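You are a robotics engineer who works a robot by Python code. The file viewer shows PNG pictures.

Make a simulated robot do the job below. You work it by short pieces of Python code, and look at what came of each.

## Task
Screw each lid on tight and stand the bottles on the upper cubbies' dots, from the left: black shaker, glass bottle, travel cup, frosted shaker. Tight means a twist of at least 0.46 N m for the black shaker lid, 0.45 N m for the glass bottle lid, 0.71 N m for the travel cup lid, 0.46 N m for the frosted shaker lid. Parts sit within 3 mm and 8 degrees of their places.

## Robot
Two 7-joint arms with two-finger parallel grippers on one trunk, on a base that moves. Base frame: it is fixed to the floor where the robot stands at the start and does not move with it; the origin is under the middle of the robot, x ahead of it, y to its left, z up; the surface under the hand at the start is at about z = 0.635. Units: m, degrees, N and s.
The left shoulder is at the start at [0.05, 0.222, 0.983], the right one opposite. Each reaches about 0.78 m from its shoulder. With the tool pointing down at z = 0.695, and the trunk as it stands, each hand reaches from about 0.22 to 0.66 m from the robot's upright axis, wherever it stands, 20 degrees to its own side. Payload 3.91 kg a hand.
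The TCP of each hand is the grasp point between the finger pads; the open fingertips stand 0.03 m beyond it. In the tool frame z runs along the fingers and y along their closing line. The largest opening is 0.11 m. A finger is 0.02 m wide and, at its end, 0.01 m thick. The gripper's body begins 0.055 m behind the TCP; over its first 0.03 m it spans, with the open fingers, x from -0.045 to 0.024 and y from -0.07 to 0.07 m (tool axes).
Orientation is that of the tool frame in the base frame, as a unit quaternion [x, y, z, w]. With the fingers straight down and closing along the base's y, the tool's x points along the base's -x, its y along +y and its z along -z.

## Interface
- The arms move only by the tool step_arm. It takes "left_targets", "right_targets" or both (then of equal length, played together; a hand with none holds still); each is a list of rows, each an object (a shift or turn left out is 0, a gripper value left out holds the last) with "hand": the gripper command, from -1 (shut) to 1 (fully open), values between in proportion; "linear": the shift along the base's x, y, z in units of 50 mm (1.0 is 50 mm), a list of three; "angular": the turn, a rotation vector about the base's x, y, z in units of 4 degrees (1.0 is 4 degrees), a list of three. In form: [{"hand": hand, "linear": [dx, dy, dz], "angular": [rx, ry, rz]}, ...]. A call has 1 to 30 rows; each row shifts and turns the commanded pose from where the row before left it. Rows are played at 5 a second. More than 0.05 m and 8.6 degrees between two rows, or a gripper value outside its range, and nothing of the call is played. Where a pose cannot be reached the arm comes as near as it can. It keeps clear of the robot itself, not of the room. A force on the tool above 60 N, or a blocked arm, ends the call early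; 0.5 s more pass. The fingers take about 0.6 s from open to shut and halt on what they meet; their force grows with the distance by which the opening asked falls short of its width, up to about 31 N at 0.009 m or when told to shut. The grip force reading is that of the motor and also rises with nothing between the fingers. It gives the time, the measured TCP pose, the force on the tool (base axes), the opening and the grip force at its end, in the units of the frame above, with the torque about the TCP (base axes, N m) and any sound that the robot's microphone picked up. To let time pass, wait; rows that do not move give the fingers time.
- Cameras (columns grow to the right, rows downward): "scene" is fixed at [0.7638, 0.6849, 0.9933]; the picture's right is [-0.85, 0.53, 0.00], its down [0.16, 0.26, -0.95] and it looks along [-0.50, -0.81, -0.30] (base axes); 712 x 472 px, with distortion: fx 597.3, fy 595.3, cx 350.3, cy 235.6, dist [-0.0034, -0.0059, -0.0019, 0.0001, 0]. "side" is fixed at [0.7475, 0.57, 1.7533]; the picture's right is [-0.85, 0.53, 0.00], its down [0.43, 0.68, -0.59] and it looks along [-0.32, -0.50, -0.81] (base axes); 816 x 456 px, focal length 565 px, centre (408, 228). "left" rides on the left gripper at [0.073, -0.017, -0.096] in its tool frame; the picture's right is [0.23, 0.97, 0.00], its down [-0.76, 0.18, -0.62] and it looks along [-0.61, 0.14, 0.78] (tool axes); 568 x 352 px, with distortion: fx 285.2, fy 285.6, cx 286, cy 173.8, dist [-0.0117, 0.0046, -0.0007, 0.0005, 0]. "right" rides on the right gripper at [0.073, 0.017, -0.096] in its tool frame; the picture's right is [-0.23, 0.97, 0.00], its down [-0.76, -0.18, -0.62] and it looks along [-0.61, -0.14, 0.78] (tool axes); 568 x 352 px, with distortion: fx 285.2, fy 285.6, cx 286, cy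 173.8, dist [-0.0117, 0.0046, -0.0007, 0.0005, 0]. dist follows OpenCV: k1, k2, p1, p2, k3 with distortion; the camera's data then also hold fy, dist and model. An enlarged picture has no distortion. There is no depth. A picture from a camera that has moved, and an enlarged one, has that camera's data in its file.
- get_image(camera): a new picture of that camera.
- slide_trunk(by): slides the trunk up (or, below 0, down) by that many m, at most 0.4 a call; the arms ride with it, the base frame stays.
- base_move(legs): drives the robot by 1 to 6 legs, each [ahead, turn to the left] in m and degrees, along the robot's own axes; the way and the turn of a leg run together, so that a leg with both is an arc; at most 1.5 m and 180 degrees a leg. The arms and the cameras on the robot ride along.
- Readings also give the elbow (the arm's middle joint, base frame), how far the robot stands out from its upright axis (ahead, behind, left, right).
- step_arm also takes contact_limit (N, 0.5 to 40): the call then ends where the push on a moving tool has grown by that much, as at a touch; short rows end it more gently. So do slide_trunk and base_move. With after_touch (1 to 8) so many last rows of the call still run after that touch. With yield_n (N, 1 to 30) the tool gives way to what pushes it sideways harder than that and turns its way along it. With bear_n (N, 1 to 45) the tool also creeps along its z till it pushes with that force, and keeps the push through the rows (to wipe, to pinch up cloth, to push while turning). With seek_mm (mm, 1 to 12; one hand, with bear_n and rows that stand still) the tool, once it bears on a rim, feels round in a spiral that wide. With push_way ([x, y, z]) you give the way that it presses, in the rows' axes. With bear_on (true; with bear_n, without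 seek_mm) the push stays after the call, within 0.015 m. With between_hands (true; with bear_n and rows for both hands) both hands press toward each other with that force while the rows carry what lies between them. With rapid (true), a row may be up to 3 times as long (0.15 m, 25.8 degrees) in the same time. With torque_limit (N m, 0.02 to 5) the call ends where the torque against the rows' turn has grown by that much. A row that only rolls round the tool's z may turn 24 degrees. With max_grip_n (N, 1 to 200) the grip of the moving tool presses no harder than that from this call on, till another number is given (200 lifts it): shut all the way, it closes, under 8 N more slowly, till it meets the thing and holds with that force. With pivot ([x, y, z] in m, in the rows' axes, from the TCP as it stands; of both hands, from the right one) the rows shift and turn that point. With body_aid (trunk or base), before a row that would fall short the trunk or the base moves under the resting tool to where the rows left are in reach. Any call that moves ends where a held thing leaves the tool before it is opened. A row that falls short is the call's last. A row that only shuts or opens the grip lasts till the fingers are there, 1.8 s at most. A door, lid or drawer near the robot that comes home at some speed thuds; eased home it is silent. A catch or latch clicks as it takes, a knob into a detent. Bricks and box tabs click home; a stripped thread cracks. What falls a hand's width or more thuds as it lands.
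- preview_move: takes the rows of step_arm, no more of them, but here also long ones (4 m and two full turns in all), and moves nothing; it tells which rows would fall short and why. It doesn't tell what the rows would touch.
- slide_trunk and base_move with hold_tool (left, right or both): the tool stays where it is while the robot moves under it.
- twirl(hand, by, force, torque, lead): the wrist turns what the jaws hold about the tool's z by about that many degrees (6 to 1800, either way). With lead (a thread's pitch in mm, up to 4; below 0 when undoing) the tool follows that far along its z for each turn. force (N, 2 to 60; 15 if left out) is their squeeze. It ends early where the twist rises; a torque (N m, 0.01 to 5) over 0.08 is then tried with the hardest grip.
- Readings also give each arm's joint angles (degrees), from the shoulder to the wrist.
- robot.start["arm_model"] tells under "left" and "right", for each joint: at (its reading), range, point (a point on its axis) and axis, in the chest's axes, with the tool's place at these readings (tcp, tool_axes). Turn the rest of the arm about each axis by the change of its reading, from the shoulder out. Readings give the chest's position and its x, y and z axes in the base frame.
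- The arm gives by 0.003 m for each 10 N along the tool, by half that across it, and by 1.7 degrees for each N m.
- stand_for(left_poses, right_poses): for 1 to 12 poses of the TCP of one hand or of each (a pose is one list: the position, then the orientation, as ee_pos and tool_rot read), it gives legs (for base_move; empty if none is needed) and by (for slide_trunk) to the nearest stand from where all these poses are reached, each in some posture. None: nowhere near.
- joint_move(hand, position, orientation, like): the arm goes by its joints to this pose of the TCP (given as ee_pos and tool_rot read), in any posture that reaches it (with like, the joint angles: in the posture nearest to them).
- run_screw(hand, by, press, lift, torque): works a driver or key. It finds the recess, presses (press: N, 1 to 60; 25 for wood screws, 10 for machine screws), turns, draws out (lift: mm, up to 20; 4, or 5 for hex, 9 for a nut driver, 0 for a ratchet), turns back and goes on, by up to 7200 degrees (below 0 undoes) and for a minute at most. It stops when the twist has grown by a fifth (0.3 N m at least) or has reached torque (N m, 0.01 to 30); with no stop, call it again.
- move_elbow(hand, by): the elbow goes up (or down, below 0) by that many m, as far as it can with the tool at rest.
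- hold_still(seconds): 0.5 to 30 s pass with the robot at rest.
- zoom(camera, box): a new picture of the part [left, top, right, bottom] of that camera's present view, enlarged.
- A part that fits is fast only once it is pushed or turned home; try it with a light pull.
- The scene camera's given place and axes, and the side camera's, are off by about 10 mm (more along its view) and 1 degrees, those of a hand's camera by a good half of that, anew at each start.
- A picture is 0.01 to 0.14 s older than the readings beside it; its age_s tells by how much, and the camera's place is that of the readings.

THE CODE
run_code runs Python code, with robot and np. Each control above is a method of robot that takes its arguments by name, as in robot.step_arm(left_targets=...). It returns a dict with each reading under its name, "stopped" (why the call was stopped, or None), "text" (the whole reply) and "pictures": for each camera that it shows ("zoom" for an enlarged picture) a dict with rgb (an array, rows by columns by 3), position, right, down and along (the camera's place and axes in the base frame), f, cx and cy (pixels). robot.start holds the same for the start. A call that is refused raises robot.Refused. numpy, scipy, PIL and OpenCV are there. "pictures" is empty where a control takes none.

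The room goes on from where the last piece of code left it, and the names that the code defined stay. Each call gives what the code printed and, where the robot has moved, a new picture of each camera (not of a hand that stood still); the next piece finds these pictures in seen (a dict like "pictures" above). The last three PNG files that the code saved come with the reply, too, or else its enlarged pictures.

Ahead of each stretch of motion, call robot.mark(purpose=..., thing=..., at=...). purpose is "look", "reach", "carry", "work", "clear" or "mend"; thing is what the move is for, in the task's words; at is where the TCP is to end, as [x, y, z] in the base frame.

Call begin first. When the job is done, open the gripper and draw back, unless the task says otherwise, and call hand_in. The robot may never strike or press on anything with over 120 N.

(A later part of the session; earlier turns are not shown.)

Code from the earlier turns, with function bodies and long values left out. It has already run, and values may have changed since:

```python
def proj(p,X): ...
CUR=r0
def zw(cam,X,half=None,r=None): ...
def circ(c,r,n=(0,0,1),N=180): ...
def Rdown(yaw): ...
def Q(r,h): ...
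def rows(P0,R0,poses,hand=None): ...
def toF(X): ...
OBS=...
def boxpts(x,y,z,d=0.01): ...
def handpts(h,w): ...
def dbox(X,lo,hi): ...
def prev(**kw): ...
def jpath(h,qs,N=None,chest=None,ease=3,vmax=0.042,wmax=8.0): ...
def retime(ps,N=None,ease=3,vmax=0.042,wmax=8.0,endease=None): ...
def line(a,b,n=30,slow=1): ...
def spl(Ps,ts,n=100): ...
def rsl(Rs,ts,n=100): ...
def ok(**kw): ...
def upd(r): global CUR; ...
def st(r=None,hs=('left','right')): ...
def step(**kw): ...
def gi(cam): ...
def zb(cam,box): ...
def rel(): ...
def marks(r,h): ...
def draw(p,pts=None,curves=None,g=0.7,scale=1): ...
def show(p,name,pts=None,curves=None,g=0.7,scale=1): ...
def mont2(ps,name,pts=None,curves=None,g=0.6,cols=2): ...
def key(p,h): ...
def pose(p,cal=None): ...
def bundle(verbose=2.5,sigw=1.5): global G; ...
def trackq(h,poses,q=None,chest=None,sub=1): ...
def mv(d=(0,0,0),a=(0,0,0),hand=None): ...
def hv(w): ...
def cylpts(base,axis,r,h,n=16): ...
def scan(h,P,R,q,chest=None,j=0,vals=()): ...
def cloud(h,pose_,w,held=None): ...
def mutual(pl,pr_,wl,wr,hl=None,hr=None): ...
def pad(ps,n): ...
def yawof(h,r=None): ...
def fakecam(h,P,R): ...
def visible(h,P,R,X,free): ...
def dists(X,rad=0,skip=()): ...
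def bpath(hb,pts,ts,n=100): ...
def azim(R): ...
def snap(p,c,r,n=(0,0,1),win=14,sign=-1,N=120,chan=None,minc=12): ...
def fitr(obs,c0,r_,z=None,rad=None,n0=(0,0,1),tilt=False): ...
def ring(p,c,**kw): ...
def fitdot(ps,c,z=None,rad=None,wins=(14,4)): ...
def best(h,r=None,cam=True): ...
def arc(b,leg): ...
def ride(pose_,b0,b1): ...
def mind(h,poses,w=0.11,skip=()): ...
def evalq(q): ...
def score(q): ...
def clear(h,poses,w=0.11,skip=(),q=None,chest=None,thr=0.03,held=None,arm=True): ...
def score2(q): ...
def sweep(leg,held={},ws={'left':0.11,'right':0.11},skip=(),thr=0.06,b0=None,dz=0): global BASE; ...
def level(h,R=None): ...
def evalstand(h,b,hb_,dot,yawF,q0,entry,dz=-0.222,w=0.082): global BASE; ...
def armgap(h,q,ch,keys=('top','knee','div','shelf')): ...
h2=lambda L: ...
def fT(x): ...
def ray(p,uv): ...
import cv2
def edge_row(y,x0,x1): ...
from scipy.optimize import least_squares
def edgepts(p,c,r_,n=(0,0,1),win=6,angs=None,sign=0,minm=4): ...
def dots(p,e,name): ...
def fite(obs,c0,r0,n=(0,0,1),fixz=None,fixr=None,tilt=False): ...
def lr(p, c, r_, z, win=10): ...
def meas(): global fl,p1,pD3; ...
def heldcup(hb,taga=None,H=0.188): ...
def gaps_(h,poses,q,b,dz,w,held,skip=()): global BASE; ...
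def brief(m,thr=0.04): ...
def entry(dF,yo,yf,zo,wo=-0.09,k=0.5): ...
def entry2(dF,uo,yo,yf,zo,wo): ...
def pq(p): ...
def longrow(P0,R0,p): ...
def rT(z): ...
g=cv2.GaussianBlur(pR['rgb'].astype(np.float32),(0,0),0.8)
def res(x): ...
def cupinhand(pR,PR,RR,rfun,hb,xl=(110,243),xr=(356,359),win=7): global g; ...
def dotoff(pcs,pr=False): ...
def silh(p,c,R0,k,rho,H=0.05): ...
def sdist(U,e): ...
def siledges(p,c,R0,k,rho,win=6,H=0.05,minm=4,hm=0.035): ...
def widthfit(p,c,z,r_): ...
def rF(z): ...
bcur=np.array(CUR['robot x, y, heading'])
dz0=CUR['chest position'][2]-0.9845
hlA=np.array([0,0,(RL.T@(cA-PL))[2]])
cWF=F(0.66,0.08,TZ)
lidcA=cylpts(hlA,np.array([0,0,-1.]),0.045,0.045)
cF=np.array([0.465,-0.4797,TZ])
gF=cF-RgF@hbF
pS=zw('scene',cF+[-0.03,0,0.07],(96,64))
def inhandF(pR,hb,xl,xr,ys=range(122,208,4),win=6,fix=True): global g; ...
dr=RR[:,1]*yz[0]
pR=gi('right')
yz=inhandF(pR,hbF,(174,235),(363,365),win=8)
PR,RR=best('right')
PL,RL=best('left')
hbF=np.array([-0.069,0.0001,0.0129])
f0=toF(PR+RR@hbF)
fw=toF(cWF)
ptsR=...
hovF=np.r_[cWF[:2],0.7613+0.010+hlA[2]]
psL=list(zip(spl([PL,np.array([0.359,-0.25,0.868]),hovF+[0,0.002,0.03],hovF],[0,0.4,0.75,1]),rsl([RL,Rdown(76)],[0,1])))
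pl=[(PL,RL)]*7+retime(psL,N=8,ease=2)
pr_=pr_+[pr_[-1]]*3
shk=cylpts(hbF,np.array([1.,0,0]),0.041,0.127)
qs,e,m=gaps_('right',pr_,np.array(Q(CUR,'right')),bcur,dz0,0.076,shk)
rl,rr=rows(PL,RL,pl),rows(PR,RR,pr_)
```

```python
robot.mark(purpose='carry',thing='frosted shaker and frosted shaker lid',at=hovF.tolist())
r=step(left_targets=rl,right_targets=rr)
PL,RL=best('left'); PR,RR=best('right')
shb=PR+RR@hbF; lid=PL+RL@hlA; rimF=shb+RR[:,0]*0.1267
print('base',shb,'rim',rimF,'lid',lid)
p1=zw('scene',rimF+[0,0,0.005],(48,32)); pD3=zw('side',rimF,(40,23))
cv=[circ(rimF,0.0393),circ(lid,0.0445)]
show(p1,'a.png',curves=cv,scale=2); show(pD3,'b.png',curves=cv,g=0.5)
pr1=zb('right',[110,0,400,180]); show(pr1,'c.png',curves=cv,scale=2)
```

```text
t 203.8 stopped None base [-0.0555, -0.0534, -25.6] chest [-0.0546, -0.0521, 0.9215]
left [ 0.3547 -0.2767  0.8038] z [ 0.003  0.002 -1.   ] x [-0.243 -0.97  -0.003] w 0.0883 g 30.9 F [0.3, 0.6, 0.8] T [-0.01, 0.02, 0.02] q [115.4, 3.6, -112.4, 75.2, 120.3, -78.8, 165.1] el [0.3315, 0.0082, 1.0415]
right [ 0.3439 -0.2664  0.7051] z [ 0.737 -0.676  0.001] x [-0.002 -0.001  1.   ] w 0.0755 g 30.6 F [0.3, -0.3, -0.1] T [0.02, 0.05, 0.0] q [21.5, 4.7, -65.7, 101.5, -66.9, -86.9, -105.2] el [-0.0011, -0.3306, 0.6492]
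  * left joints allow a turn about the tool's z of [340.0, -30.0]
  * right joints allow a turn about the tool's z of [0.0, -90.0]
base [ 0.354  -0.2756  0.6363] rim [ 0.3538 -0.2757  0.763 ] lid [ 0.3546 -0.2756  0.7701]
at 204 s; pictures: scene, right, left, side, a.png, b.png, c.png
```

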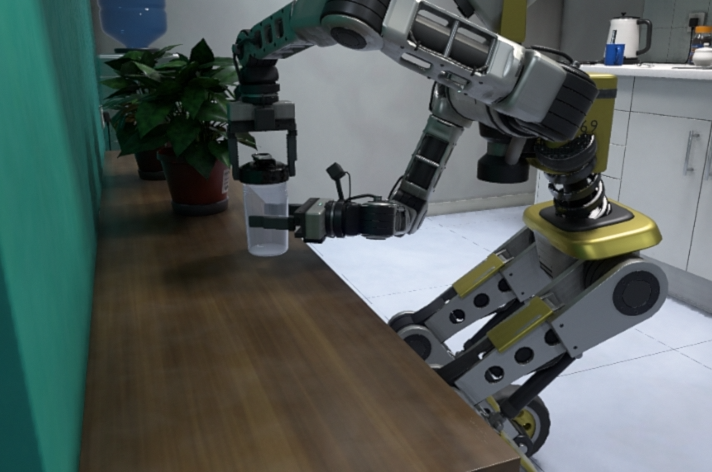

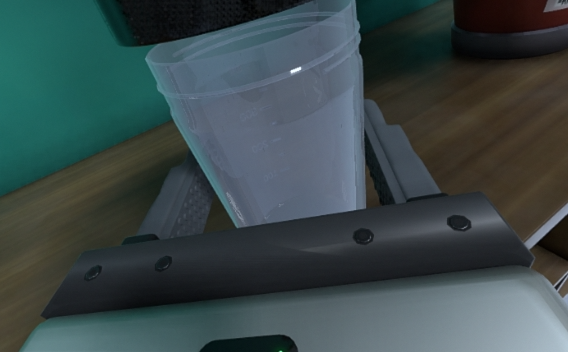

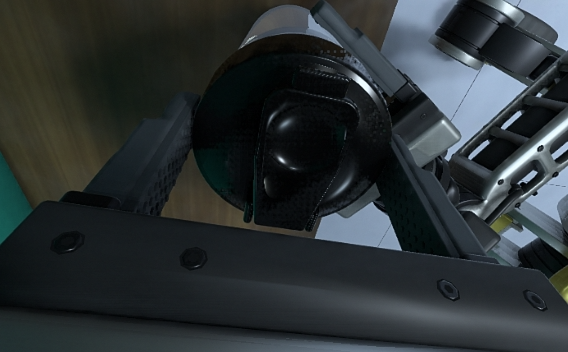

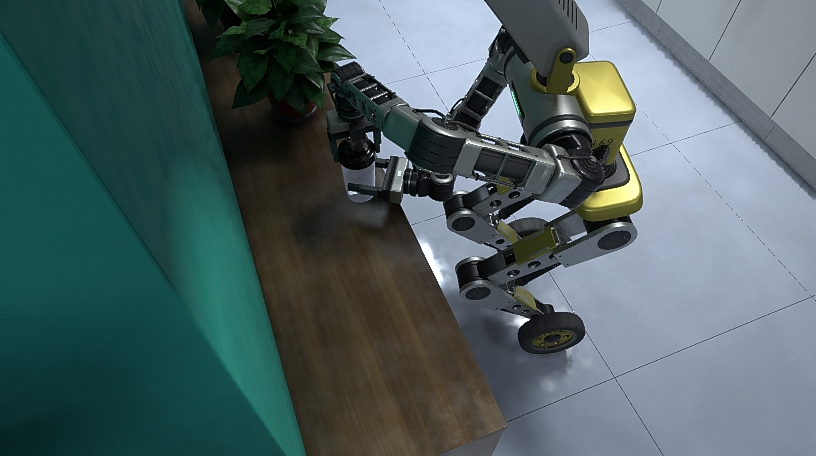

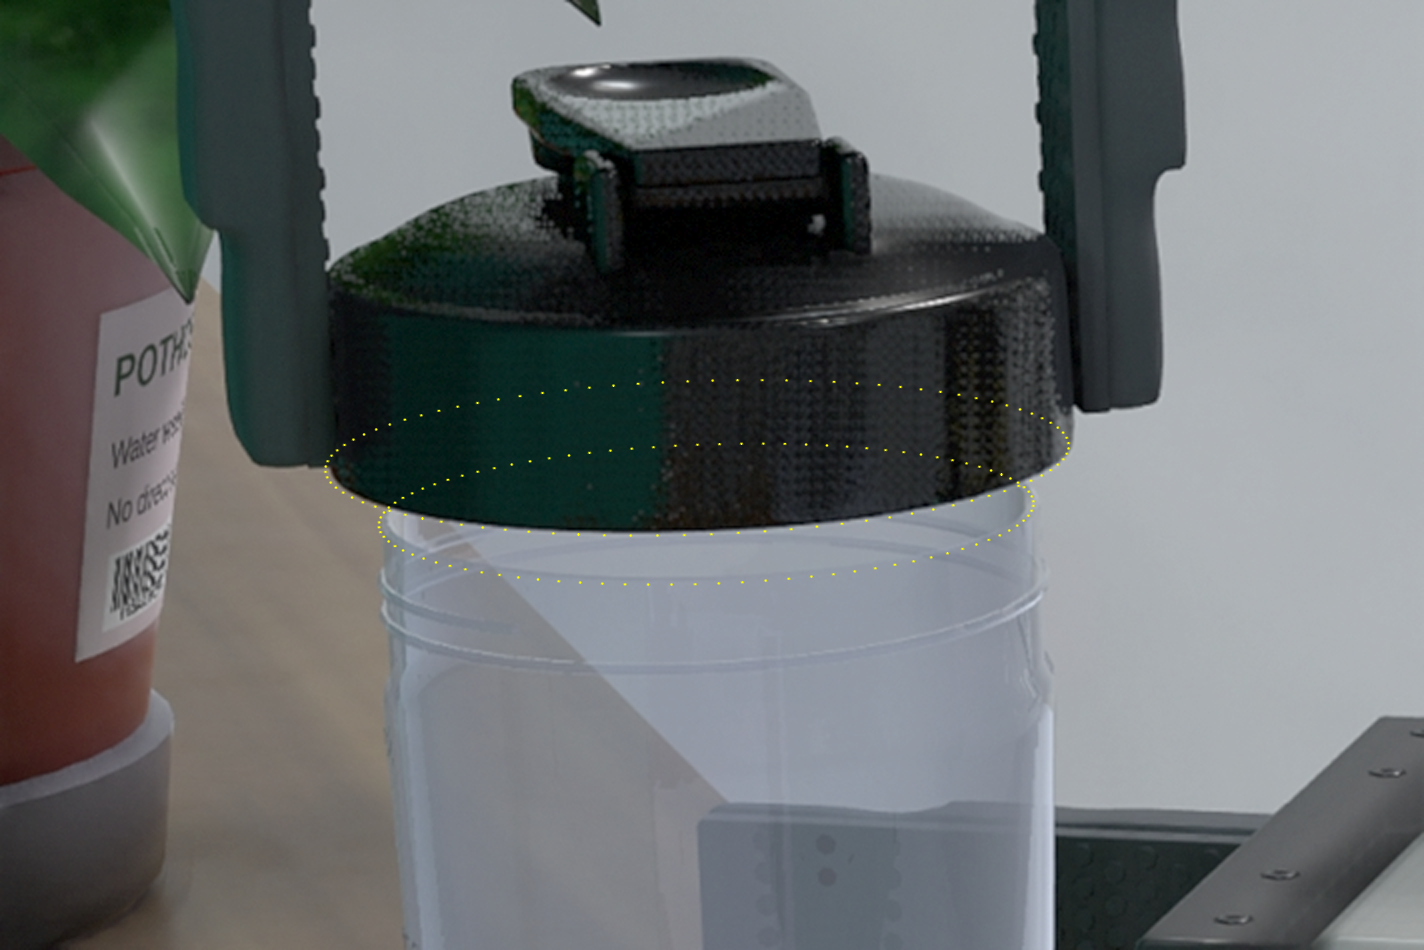

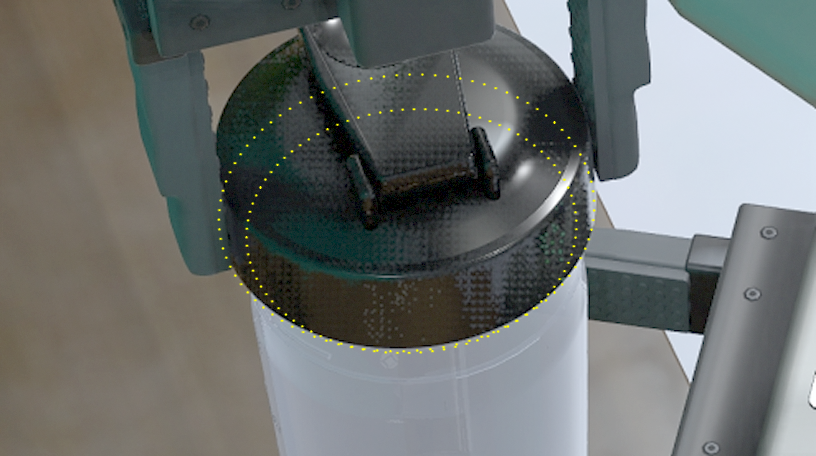

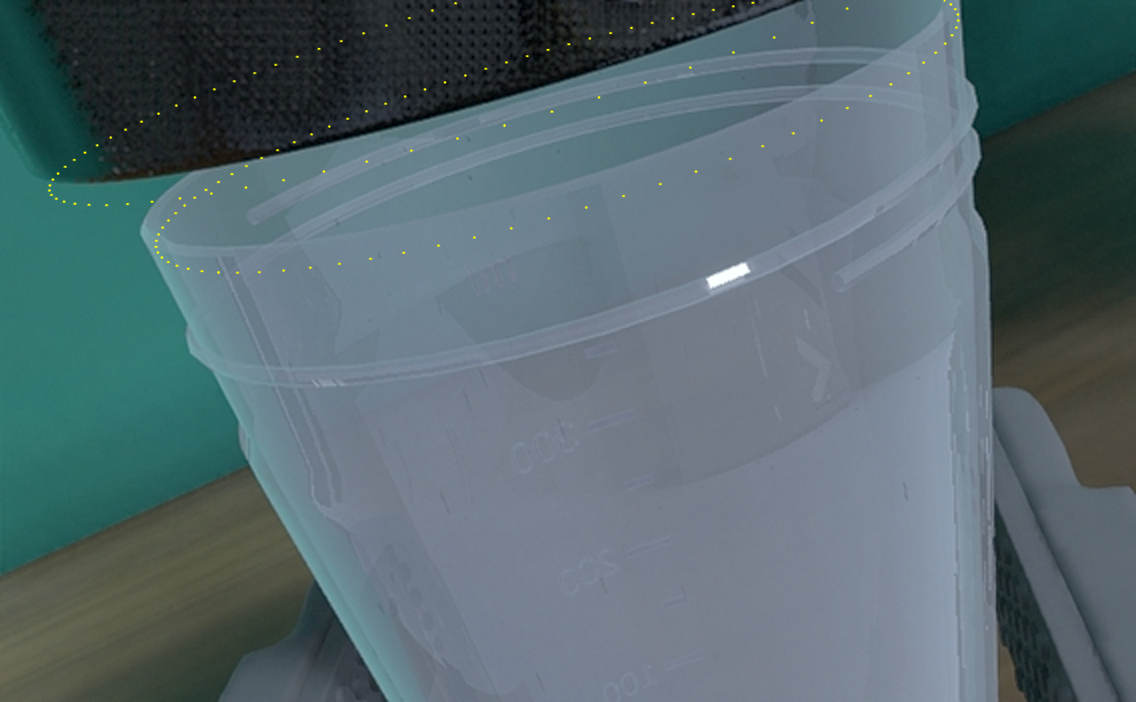

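```python
def edge_dir(p,X,dv,win=0.003,sign=0):
    G=cv2.GaussianBlur(p['rgb'].astype(np.float32),(0,0),0.8); ds=np.linspace(-win,win,121)
    U=np.array([proj(p,X+d*dv) for d in ds]).astype(np.float32)
    if U.min()<1 or U[:,0].max()>p['rgb'].shape[1]-2 or U[:,1].max()>p['rgb'].shape[0]-2: return None
    val=cv2.remap(G,U[None,:,0],U[None,:,1],cv2.INTER_LINEAR)[0]
    d=np.linalg.norm(val[6:]-val[:-6],axis=1); return float(round(ds[int(np.argmax(d))+3]*1000,2))
def sides(p,c,r_,z):
    o=np.array(p['position']); v=np.r_[(c-o)[:2],0]; D=np.linalg.norm(v); v/=D; s=np.array([v[1],-v[0],0]); out=[]
    for sg in (-1,1):
        a=np.arcsin(r_/D); nrm=sg*s*np.cos(a)-v*np.sin(a)
        out.append(edge_dir(p,np.r_[c[:2],z]+r_*nrm,nrm))
    return out,np.round(s,2)
pr2=zb('right',[90,0,210,74]); pr3=zb('right',[300,0,420,74])
for nm,p in (('scene',p1),('side',pD3),('right',pr2),('right',pr3)):
    print(nm,'neck',[sides(p,rimF,0.0393,rimF[2]-z)[0] for z in (0.002,0.004)],'body',[sides(p,rimF,rF(0.1267-z),rimF[2]-z)[0] for z in (0.03,0.04)],'lid',[sides(p,rimF,0.0445,lid[2]+z)[0] for z in (0.002,0.003,0.006)],sides(p,rimF,0.0445,0.77)[1])
e3=edgepts(p1,lid,0.0445,win=7,angs=[(0,145)],sign=1); e4=edgepts(pD3,lid,0.0445,win=9,angs=[(10,120)],sign=1)
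fl=fite([(p1,e3),(pD3,e4)],lid,0.0445,fixr=0.0445)
pB=zw('scene',shb+[0,0,0.01],(48,32)); pB2=zw('side',shb+[0,0,0.01],(40,23))
e5=edgepts(pB,shb,0.0357,win=8,angs=[(10,135)],sign=-1); e6=edgepts(pB2,shb,0.0357,win=9,angs=[(10,125)],sign=-1)
fb=fite([(pB,e5),(pB2,e6)],shb,0.0357)
dots(pB,e5,'a.png');dots(pB2,e6,'b.png'); dots(pD3,e4,'c.png')
```

```text
scene neck [[-2.85, -1.85], [-1.3, -1.05]] body [[-0.75, 0.15], [-2.5, 0.3]] lid [[0.5, 0.0], [0.45, 0.0], [-0.65, -1.35]] [-0.92  0.4   0.  ]
side neck [[-0.25, 2.85], [2.85, 2.45]] body [[-0.55, 0.15], [-0.5, 0.1]] lid [[-0.8, -2.0], [-0.8, -2.0], [-0.75, 0.8]] [-0.91  0.42  0.  ]
right neck [[0.55, None], [None, None]] body [[None, None], [None, None]] lid [[0.3, None], [0.45, None], [0.3, None]] [-0.54 -0.84  0.  ]
right neck [[None, 0.25], [None, 0.25]] body [[None, None], [None, None]] lid [[None, None], [None, None], [None, None]] [-0.54 -0.84  0.  ]
fit [ 0.3542 -0.276   0.7704] 0.0445 [0. 0. 1.] med res mm 0.06
fit [ 0.3531 -0.2766  0.6363] 0.0352 [0. 0. 1.] med res mm 0.12
at 204 s; pictures: a.png, b.png, c.png
```

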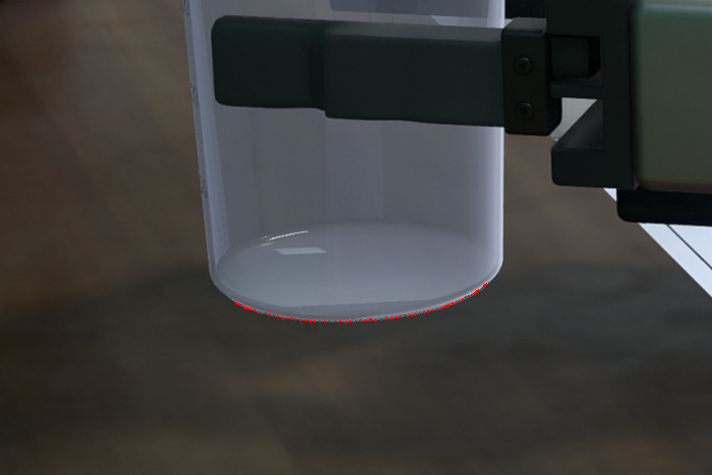

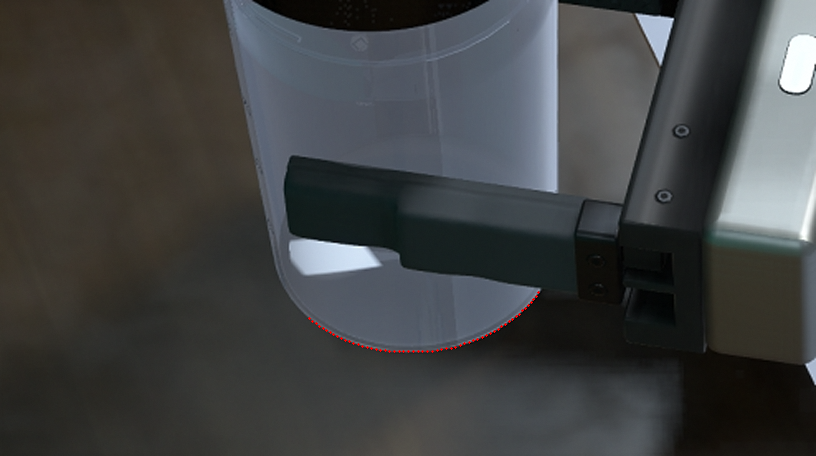

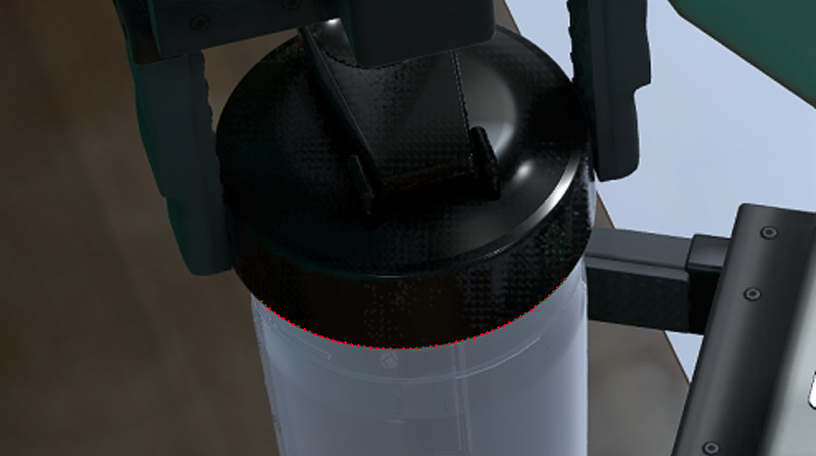

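```python
r=step(left_targets=[mv((-0.0005,0,-0.004)),mv((-0.0003,0,-0.003))],right_targets=[mv((0,0,-0.001)),mv((0,0,-0.0006))])
PL,RL=best('left'); PR,RR=best('right')
shb=PR+RR@hbF; lid=PL+RL@hlA; rimF=shb+RR[:,0]*0.1267
print('base',shb,'rim',rimF,'lid',lid)
def measF():
    global p1,pD3,fl
    p1=zw('scene',rimF+[0,0,0.0],(48,32)); pD3=zw('side',rimF,(40,23)); pr2=zb('right',[90,0,210,74]); pr3=zb('right',[300,0,420,74])
    for nm,p in (('scene',p1),('side',pD3),('right',pr2),('right',pr3)):
        print(nm,'neck',[sides(p,rimF,0.0393,rimF[2]-z)[0] for z in (0.003,0.005)],'body',[sides(p,rimF,rF(0.1267-z),rimF[2]-z)[0] for z in (0.03,0.04)],'lid',[sides(p,rimF,0.0445,lid[2]+z)[0] for z in (0.002,0.003,0.005)])
    e3=edgepts(p1,lid,0.0445,win=7,angs=[(0,145)],sign=1); e4=edgepts(pD3,lid,0.0445,win=9,angs=[(10,120)],sign=1)
    fl=fite([(p1,e3),(pD3,e4)],lid,0.0445,fixr=0.0445)
    show(p1,'a.png',curves=[circ(rimF,0.0393),circ(lid,0.0445)],scale=2)
measF()
```

```text
t 204.4 stopped None base [-0.0555, -0.0534, -25.6] chest [-0.0547, -0.0521, 0.9216]
left [ 0.3546 -0.2745  0.7972] z [ 0.003  0.002 -1.   ] x [-0.243 -0.97  -0.003] w 0.0883 g 31.1 F [-0.5, -0.5, -0.6] T [0.0, -0.03, 0.0] q [114.7, 3.6, -112.6, 75.5, 119.8, -78.1, 165.3] el [0.3363, 0.0062, 1.0384]
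right [ 0.3451 -0.2659  0.7036] z [ 0.737 -0.676  0.002] x [-0.003 -0.     1.   ] w 0.0755 g 30.7 F [0.9, -0.8, 1.2] T [0.0, 0.02, 0.01] q [21.4, 4.7, -65.8, 101.2, -67.1, -86.7, -104.8] el [-0.0029, -0.3333, 0.6456]
  * left joints allow a turn about the tool's z of [340.0, -30.0]
  * right joints allow a turn about the tool's z of [0.0, -90.0]
base [ 0.355  -0.2749  0.6343] rim [ 0.3546 -0.275   0.761 ] lid [ 0.3546 -0.2747  0.7635]
scene neck [[-2.85, -0.7], [-0.35, -0.6]] body [[-2.85, 0.45], [-1.05, 0.75]] lid [[0.1, 0.35], [0.05, 0.4], [-1.2, 0.9]]
side neck [[-2.45, 2.7], [2.85, -0.95]] body [[-1.2, 0.55], [-1.05, 0.5]] lid [[-1.3, 2.85], [-1.25, 2.65], [-1.3, 2.1]]
right neck [[None, None], [None, None]] body [[None, None], [None, None]] lid [[0.25, None], [0.15, None], [0.15, None]]
right neck [[None, 0.15], [None, 0.2]] body [[None, None], [None, None]] lid [[None, None], [None, None], [None, None]]
fit [ 0.3542 -0.2761  0.7637] 0.0445 [0. 0. 1.] med res mm 0.06
at 204 s; pictures: scene, right, left, side, a.png
```

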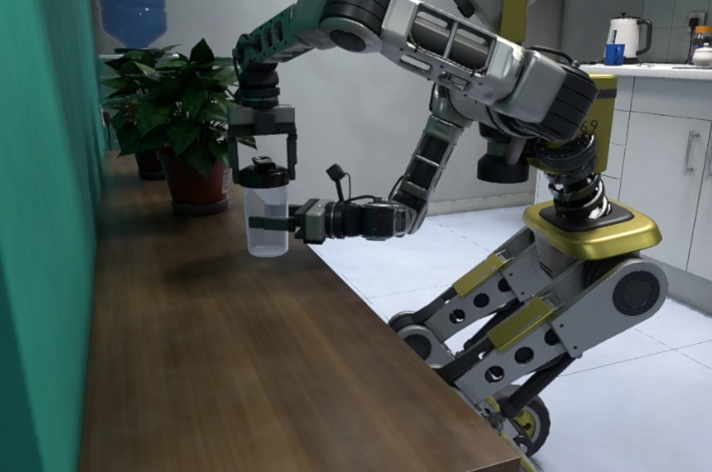

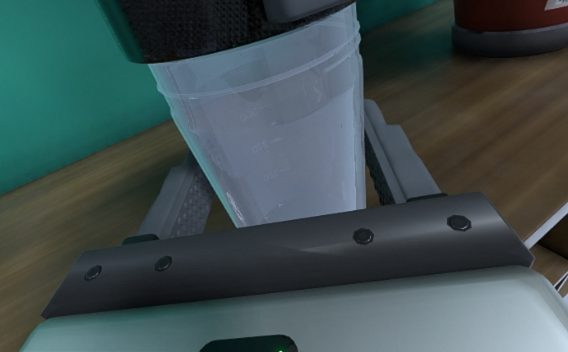

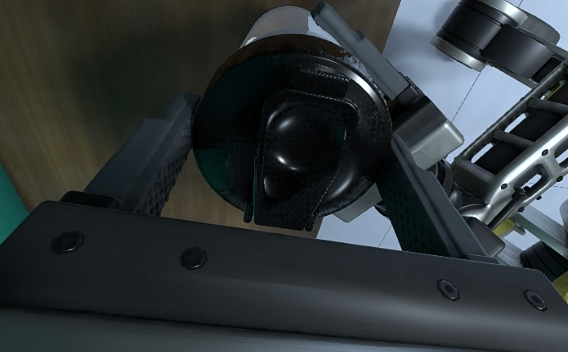

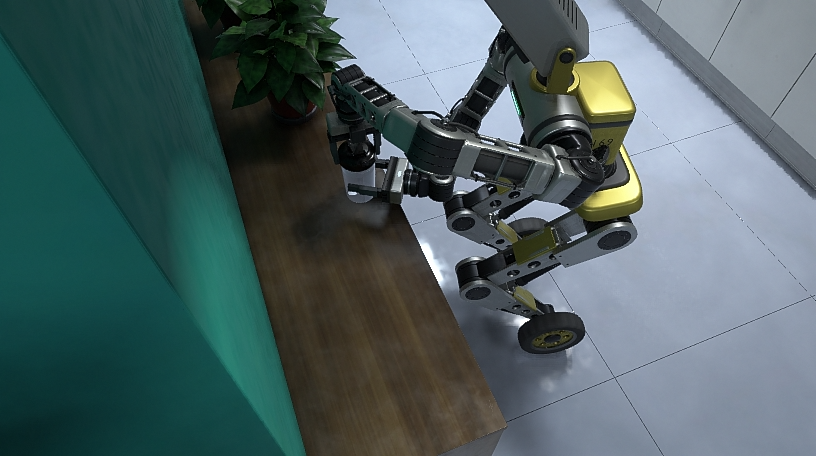

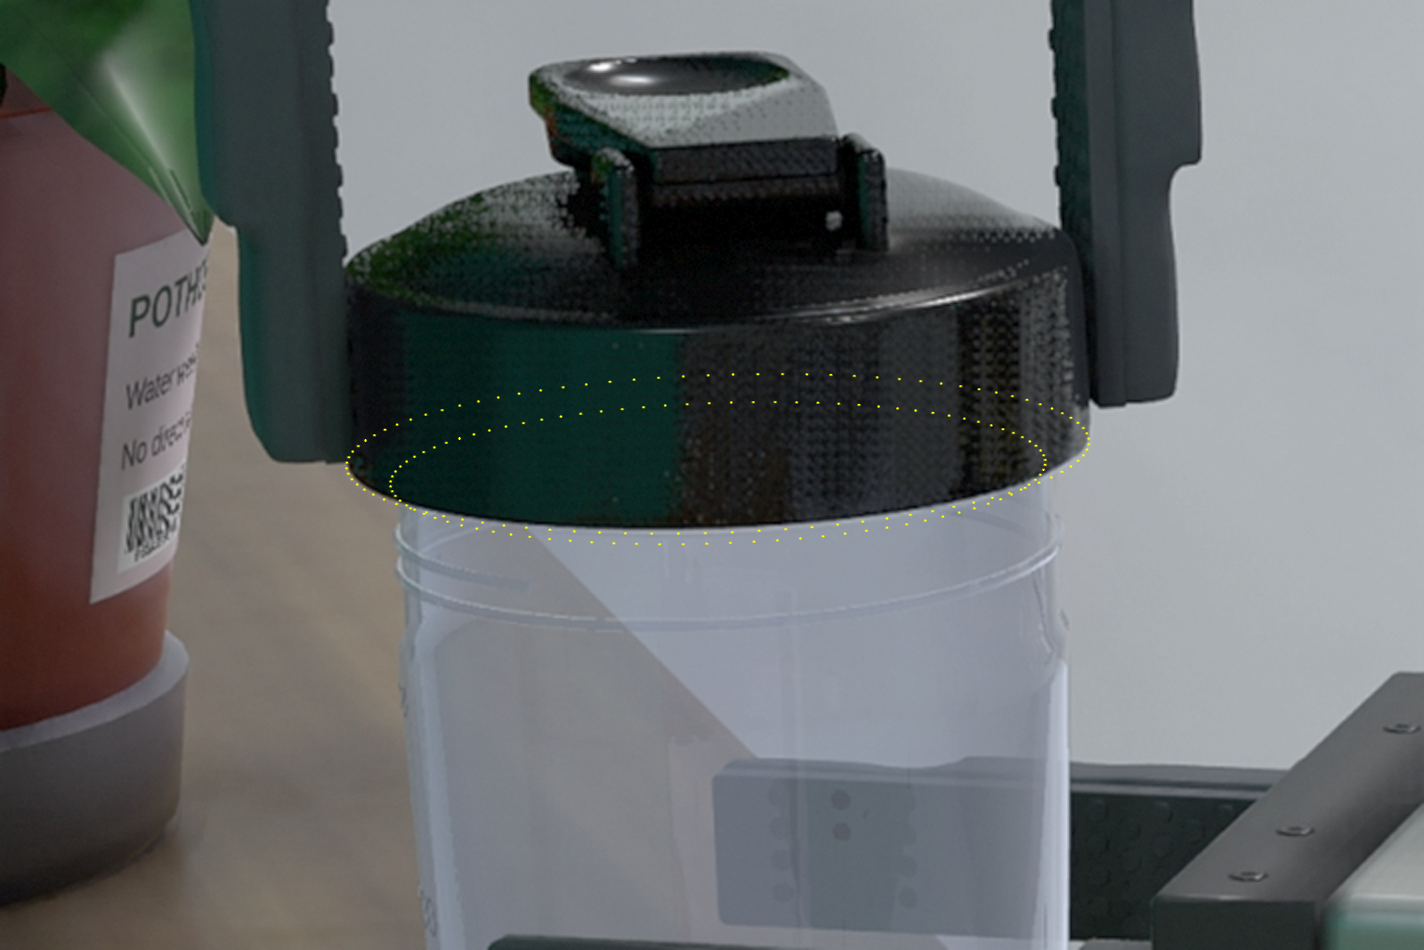

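```python
r=step(left_targets=[mv((-0.0008,0.0002,-0.0005))])
PL,RL=best('left'); lid=PL+RL@hlA; print(lid)
measF()
```

```text
t 204.8 stopped None base [-0.0555, -0.0534, -25.6] chest [-0.0547, -0.0521, 0.9215]
left [ 0.3528 -0.2764  0.7972] z [ 0.003  0.002 -1.   ] x [-0.241 -0.97  -0.003] w 0.0883 g 30.5 F [0.3, 0.4, -0.3] T [-0.01, 0.02, 0.0] q [114.7, 3.5, -112.6, 75.7, 119.7, -78.0, 165.6] el [0.3363, 0.0062, 1.0384]
right [ 0.3452 -0.2659  0.7036] z [ 0.739 -0.674  0.001] x [-0.002 -0.001  1.   ] w 0.0755 g 31.1 F [0.4, 0.8, 1.1] T [0.01, 0.03, -0.05] q [21.4, 4.7, -65.8, 101.2, -67.0, -86.7, -104.8] el [-0.0029, -0.3333, 0.6456]
  * left joints allow a turn about the tool's z of [340.0, -30.0]
[ 0.3528 -0.2758  0.7631]
scene neck [[-2.85, -1.95], [-0.25, -0.7]] body [[-1.15, 0.45], [-1.1, 0.55]] lid [[-1.1, 1.35], [-1.15, 1.4], [-1.0, 1.95]]
side neck [[2.8, -1.15], [2.7, -1.2]] body [[-1.1, 0.35], [-0.95, 0.3]] lid [[-2.2, 2.85], [-2.6, 2.8], [-2.45, 2.2]]
right neck [[None, None], [None, None]] body [[None, None], [None, None]] lid [[-0.3, None], [-0.2, None], [-0.15, None]]
right neck [[None, -0.05], [None, 0.0]] body [[None, None], [None, None]] lid [[None, None], [None, None], [None, None]]
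fit [ 0.3531 -0.2761  0.7633] 0.0445 [0. 0. 1.] med res mm 0.05
at 205 s; pictures: scene, right, side, a.png
```

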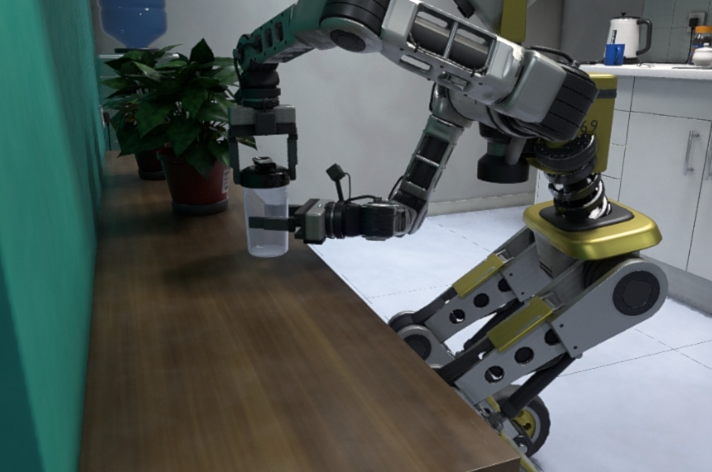

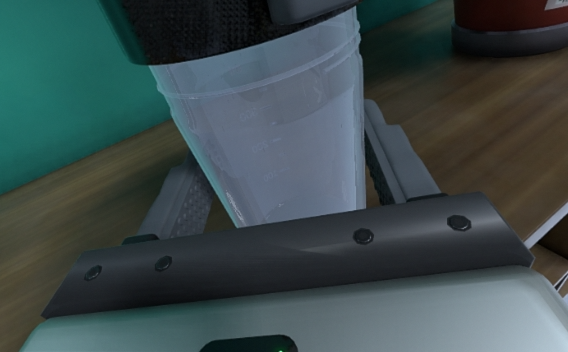

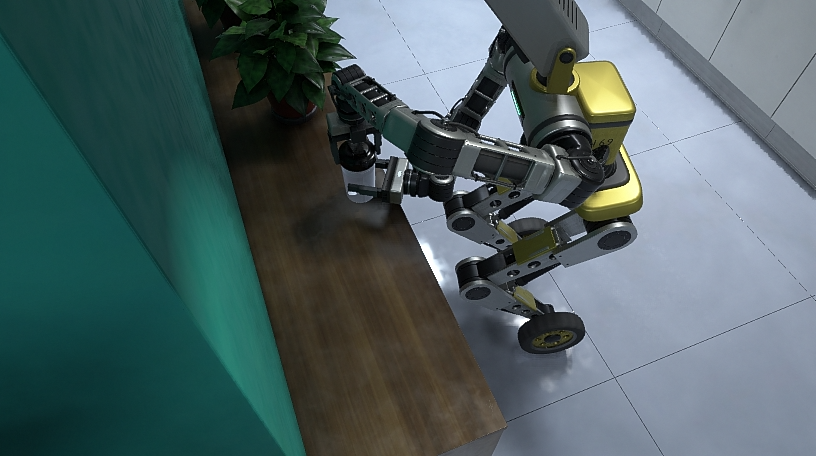

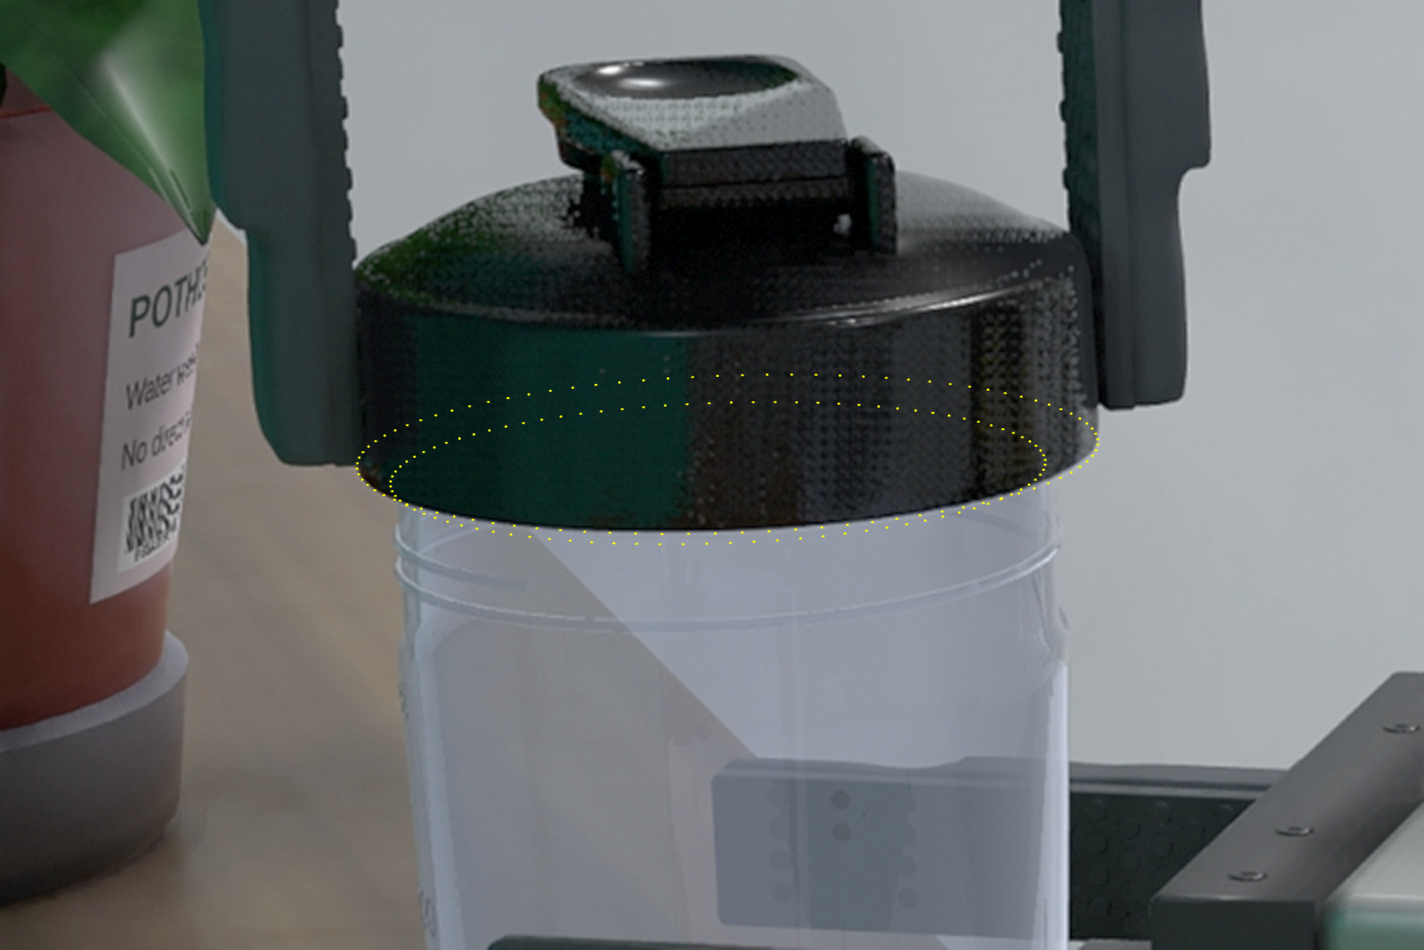

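```python
robot.mark(purpose='carry',thing='frosted shaker lid',at=(PL+np.array([0,0,-0.02])).tolist())
r=step(left_targets=[mv((0,0,-0.004))]*7,contact_limit=5)
PL,RL=best('left'); lid=PL+RL@hlA; print('kin lid',lid,'below rim',rimF[2]-lid[2])
p1=zw('scene',rimF+np.array([0,0,-0.01]),(48,32)); show(p1,'a.png')
```

```text
t 206.6 stopped stopped in row 7 (left hand): the force on the tool changed by as much as was asked; the commanded pose now lies on the row's line, as far along as the tool got base [-0.0555, -0.0534, -25.6] chest [-0.0547, -0.0521, 0.9215]
left [ 0.3536 -0.2742  0.7794] z [-0.001  0.002 -1.   ] x [-0.244 -0.97  -0.001] w 0.0883 g 31.4 F [1.0, -1.0, 1.1] T [-0.08, 0.03, -0.03] q [113.0, 3.8, -113.3, 76.9, 118.1, -76.0, 166.4] el [0.3372, 0.0067, 1.032]
right [ 0.3449 -0.2654  0.7033] z [ 0.738 -0.675  0.   ] x [-0.002 -0.002  1.   ] w 0.0753 g 31.0 F [0.6, 0.7, 0.2] T [0.06, 0.01, 0.01] q [21.4, 4.7, -65.8, 101.2, -67.1, -86.8, -104.8] el [-0.0019, -0.3295, 0.6464]
  * left joints allow a turn about the tool's z of [340.0, -20.0]
  * stopped in row 7 (left hand) the force on the tool changed by as much as was asked; the commanded pose now lies on the row's line, as far along as the tool got
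kin lid [ 0.3526 -0.2743  0.7453] below rim 0.015774663283432244
at 207 s; pictures: scene, right, left, side, a.png
```

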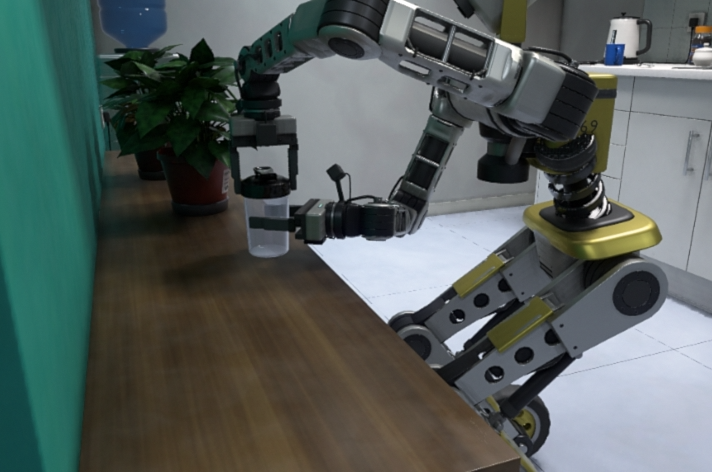

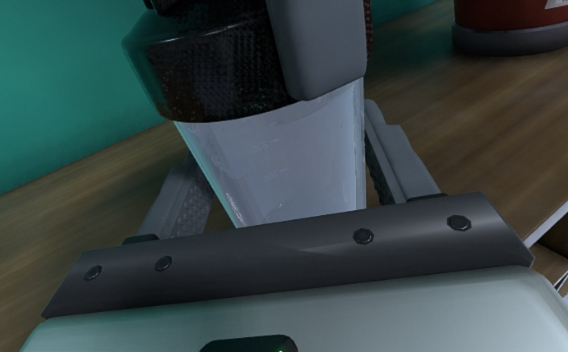

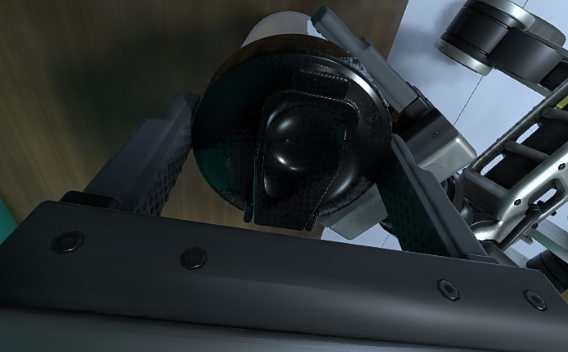

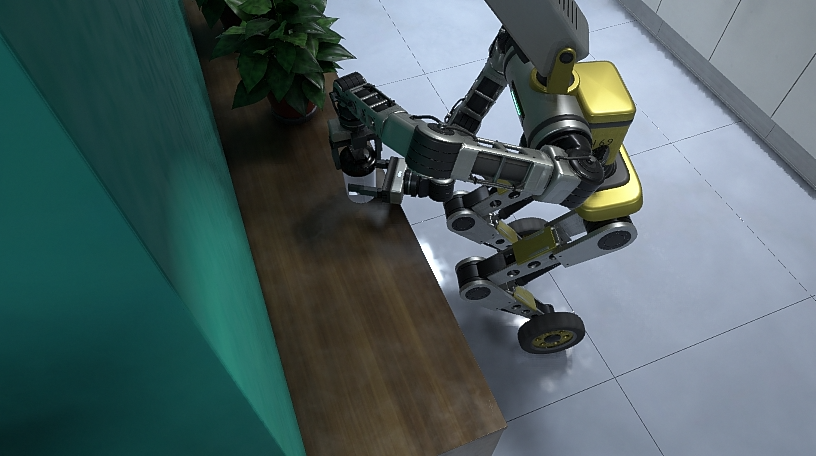

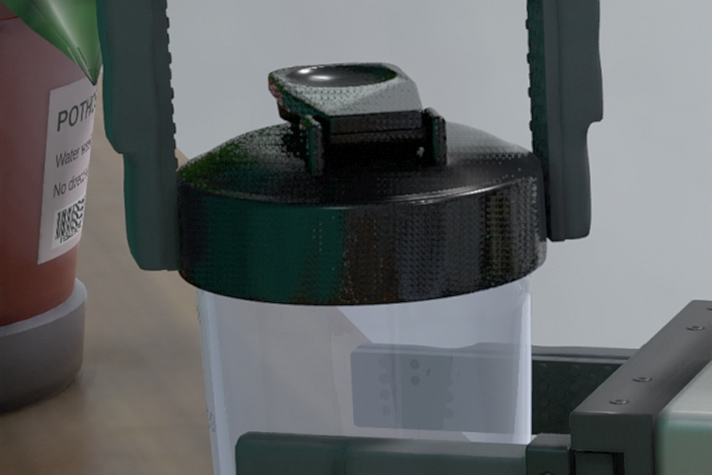

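```python
angs=[5,10]+[14]*14+[11]+[9]*11+[7,4]
print(len(angs),sum(angs))
rw=[mv(a=(0,0,-a)) for a in angs]
rw[0]=mv((0.0002,-0.0005,0),(0,0,-angs[0]))
t_=ok(left_targets=rw); print(t_)
y0=yawof('left'); yr0=azim(best('right')[1])
if t_.startswith('every'):
    robot.mark(purpose='work',thing='frosted shaker lid',at=(PL+np.array([0,0,-0.004])).tolist())
    r=step(left_targets=rw,bear_n=5,torque_limit=0.3)
    print('turned',(y0-yawof('left'))%360)
    PL,RL=best('left'); lid=PL+RL@hlA; print('kin lid',lid,'below rim',rimF[2]-lid[2])
    p1=zw('scene',rimF+np.array([0,0,-0.01]),(48,32)); show(p1,'a.png')
```

```text
30 332
every row is in reach
t 213.1 stopped None base [-0.0555, -0.0534, -25.6] chest [-0.0548, -0.052, 0.9215]
left [ 0.3541 -0.2752  0.776 ] z [-0.001 -0.002 -1.   ] x [ 0.248 -0.969  0.001] w 0.0883 g 31.0 F [0.2, 0.0, 3.7] T [0.04, 0.02, 0.08] q [92.5, 7.1, -84.9, 77.0, 91.3, -95.8, -159.9] el [0.3635, 0.0124, 0.9364]
right [ 0.3449 -0.2654  0.7033] z [ 0.735 -0.678  0.001] x [-0.002 -0.001  1.   ] w 0.0753 g 30.5 F [0.7, -1.1, -0.1] T [-0.03, 0.01, -0.09] q [21.4, 4.6, -65.8, 101.0, -67.2, -86.9, -104.8] el [-0.0019, -0.3295, 0.6464]
  * left joints allow a turn about the tool's z of [10.0, -330.0]
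turned 331.48971970610637
kin lid [ 0.3533 -0.2749  0.7418] below rim 0.019220571598244862
at 213 s; pictures: scene, right, left, side, a.png
```

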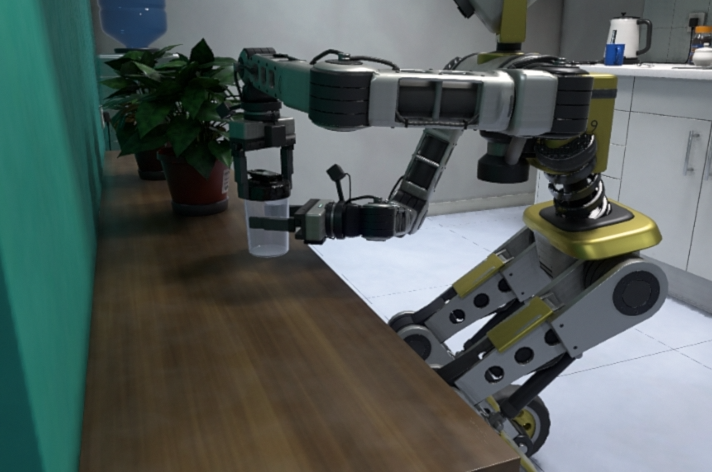

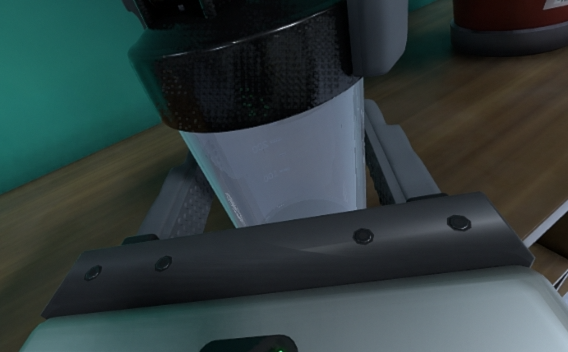

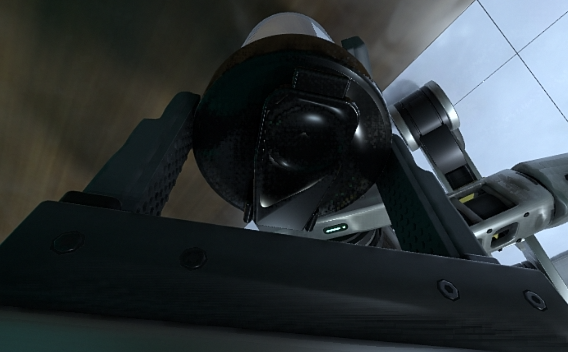

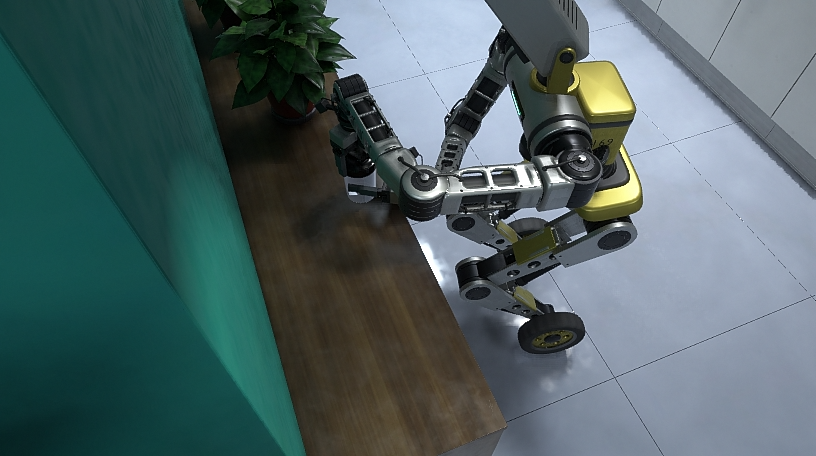

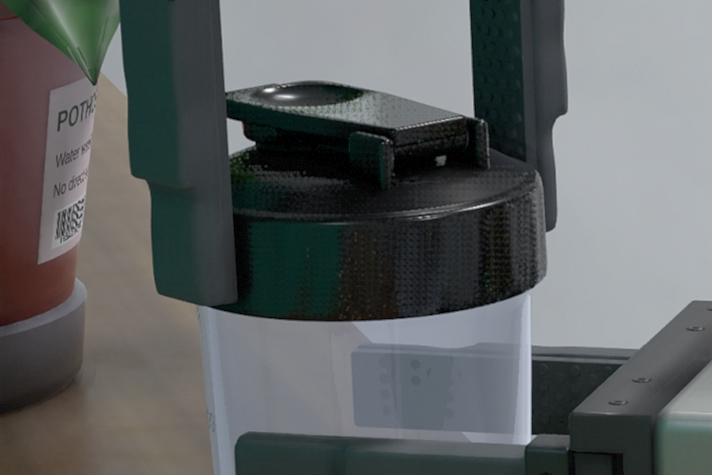

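```python
PR,RR=best('right'); piv=(RR@np.array([0,0.0001,0.0129])).tolist()
rw=[mv(a=(0,0,a)) for a in (3,4.5,4.5,4.5,4,3)]+[mv()]*2
robot.mark(purpose='work',thing='frosted shaker lid',at=PR.tolist())
r=step(right_targets=rw,pivot=piv)
print('total',(y0-yawof('left'))%360+azim(best('right')[1])-yr0)
```

```text
t 214.7 stopped None base [-0.0555, -0.0534, -25.6] chest [-0.0548, -0.052, 0.9216]
left [ 0.3539 -0.2755  0.7758] z [-0.001 -0.002 -1.   ] x [ 0.263 -0.965  0.001] w 0.0883 g 31.5 F [-1.3, 0.4, 3.4] T [0.04, 0.02, 0.63] q [92.5, 7.0, -84.9, 76.9, 91.2, -95.8, -158.9] el [0.3635, 0.0124, 0.9364]
right [ 0.3431 -0.271   0.7032] z [ 0.941 -0.337 -0.002] x [ 0.001 -0.003  1.   ] w 0.0748 g 29.2 F [2.0, 0.0, -1.0] T [0.01, 0.05, -0.65] q [22.5, 21.3, -67.0, 114.0, -55.0, -66.6, -102.8] el [-0.042, -0.4072, 0.6614]
  * left_mean force [-1.06, -0.82, 3.82]
  * right_mean force [1.94, 0.02, -0.42]
  * right joints allow a turn about the tool's z of [90.0, -140.0]
total 353.303340751551
at 215 s; pictures: scene, right, side
```

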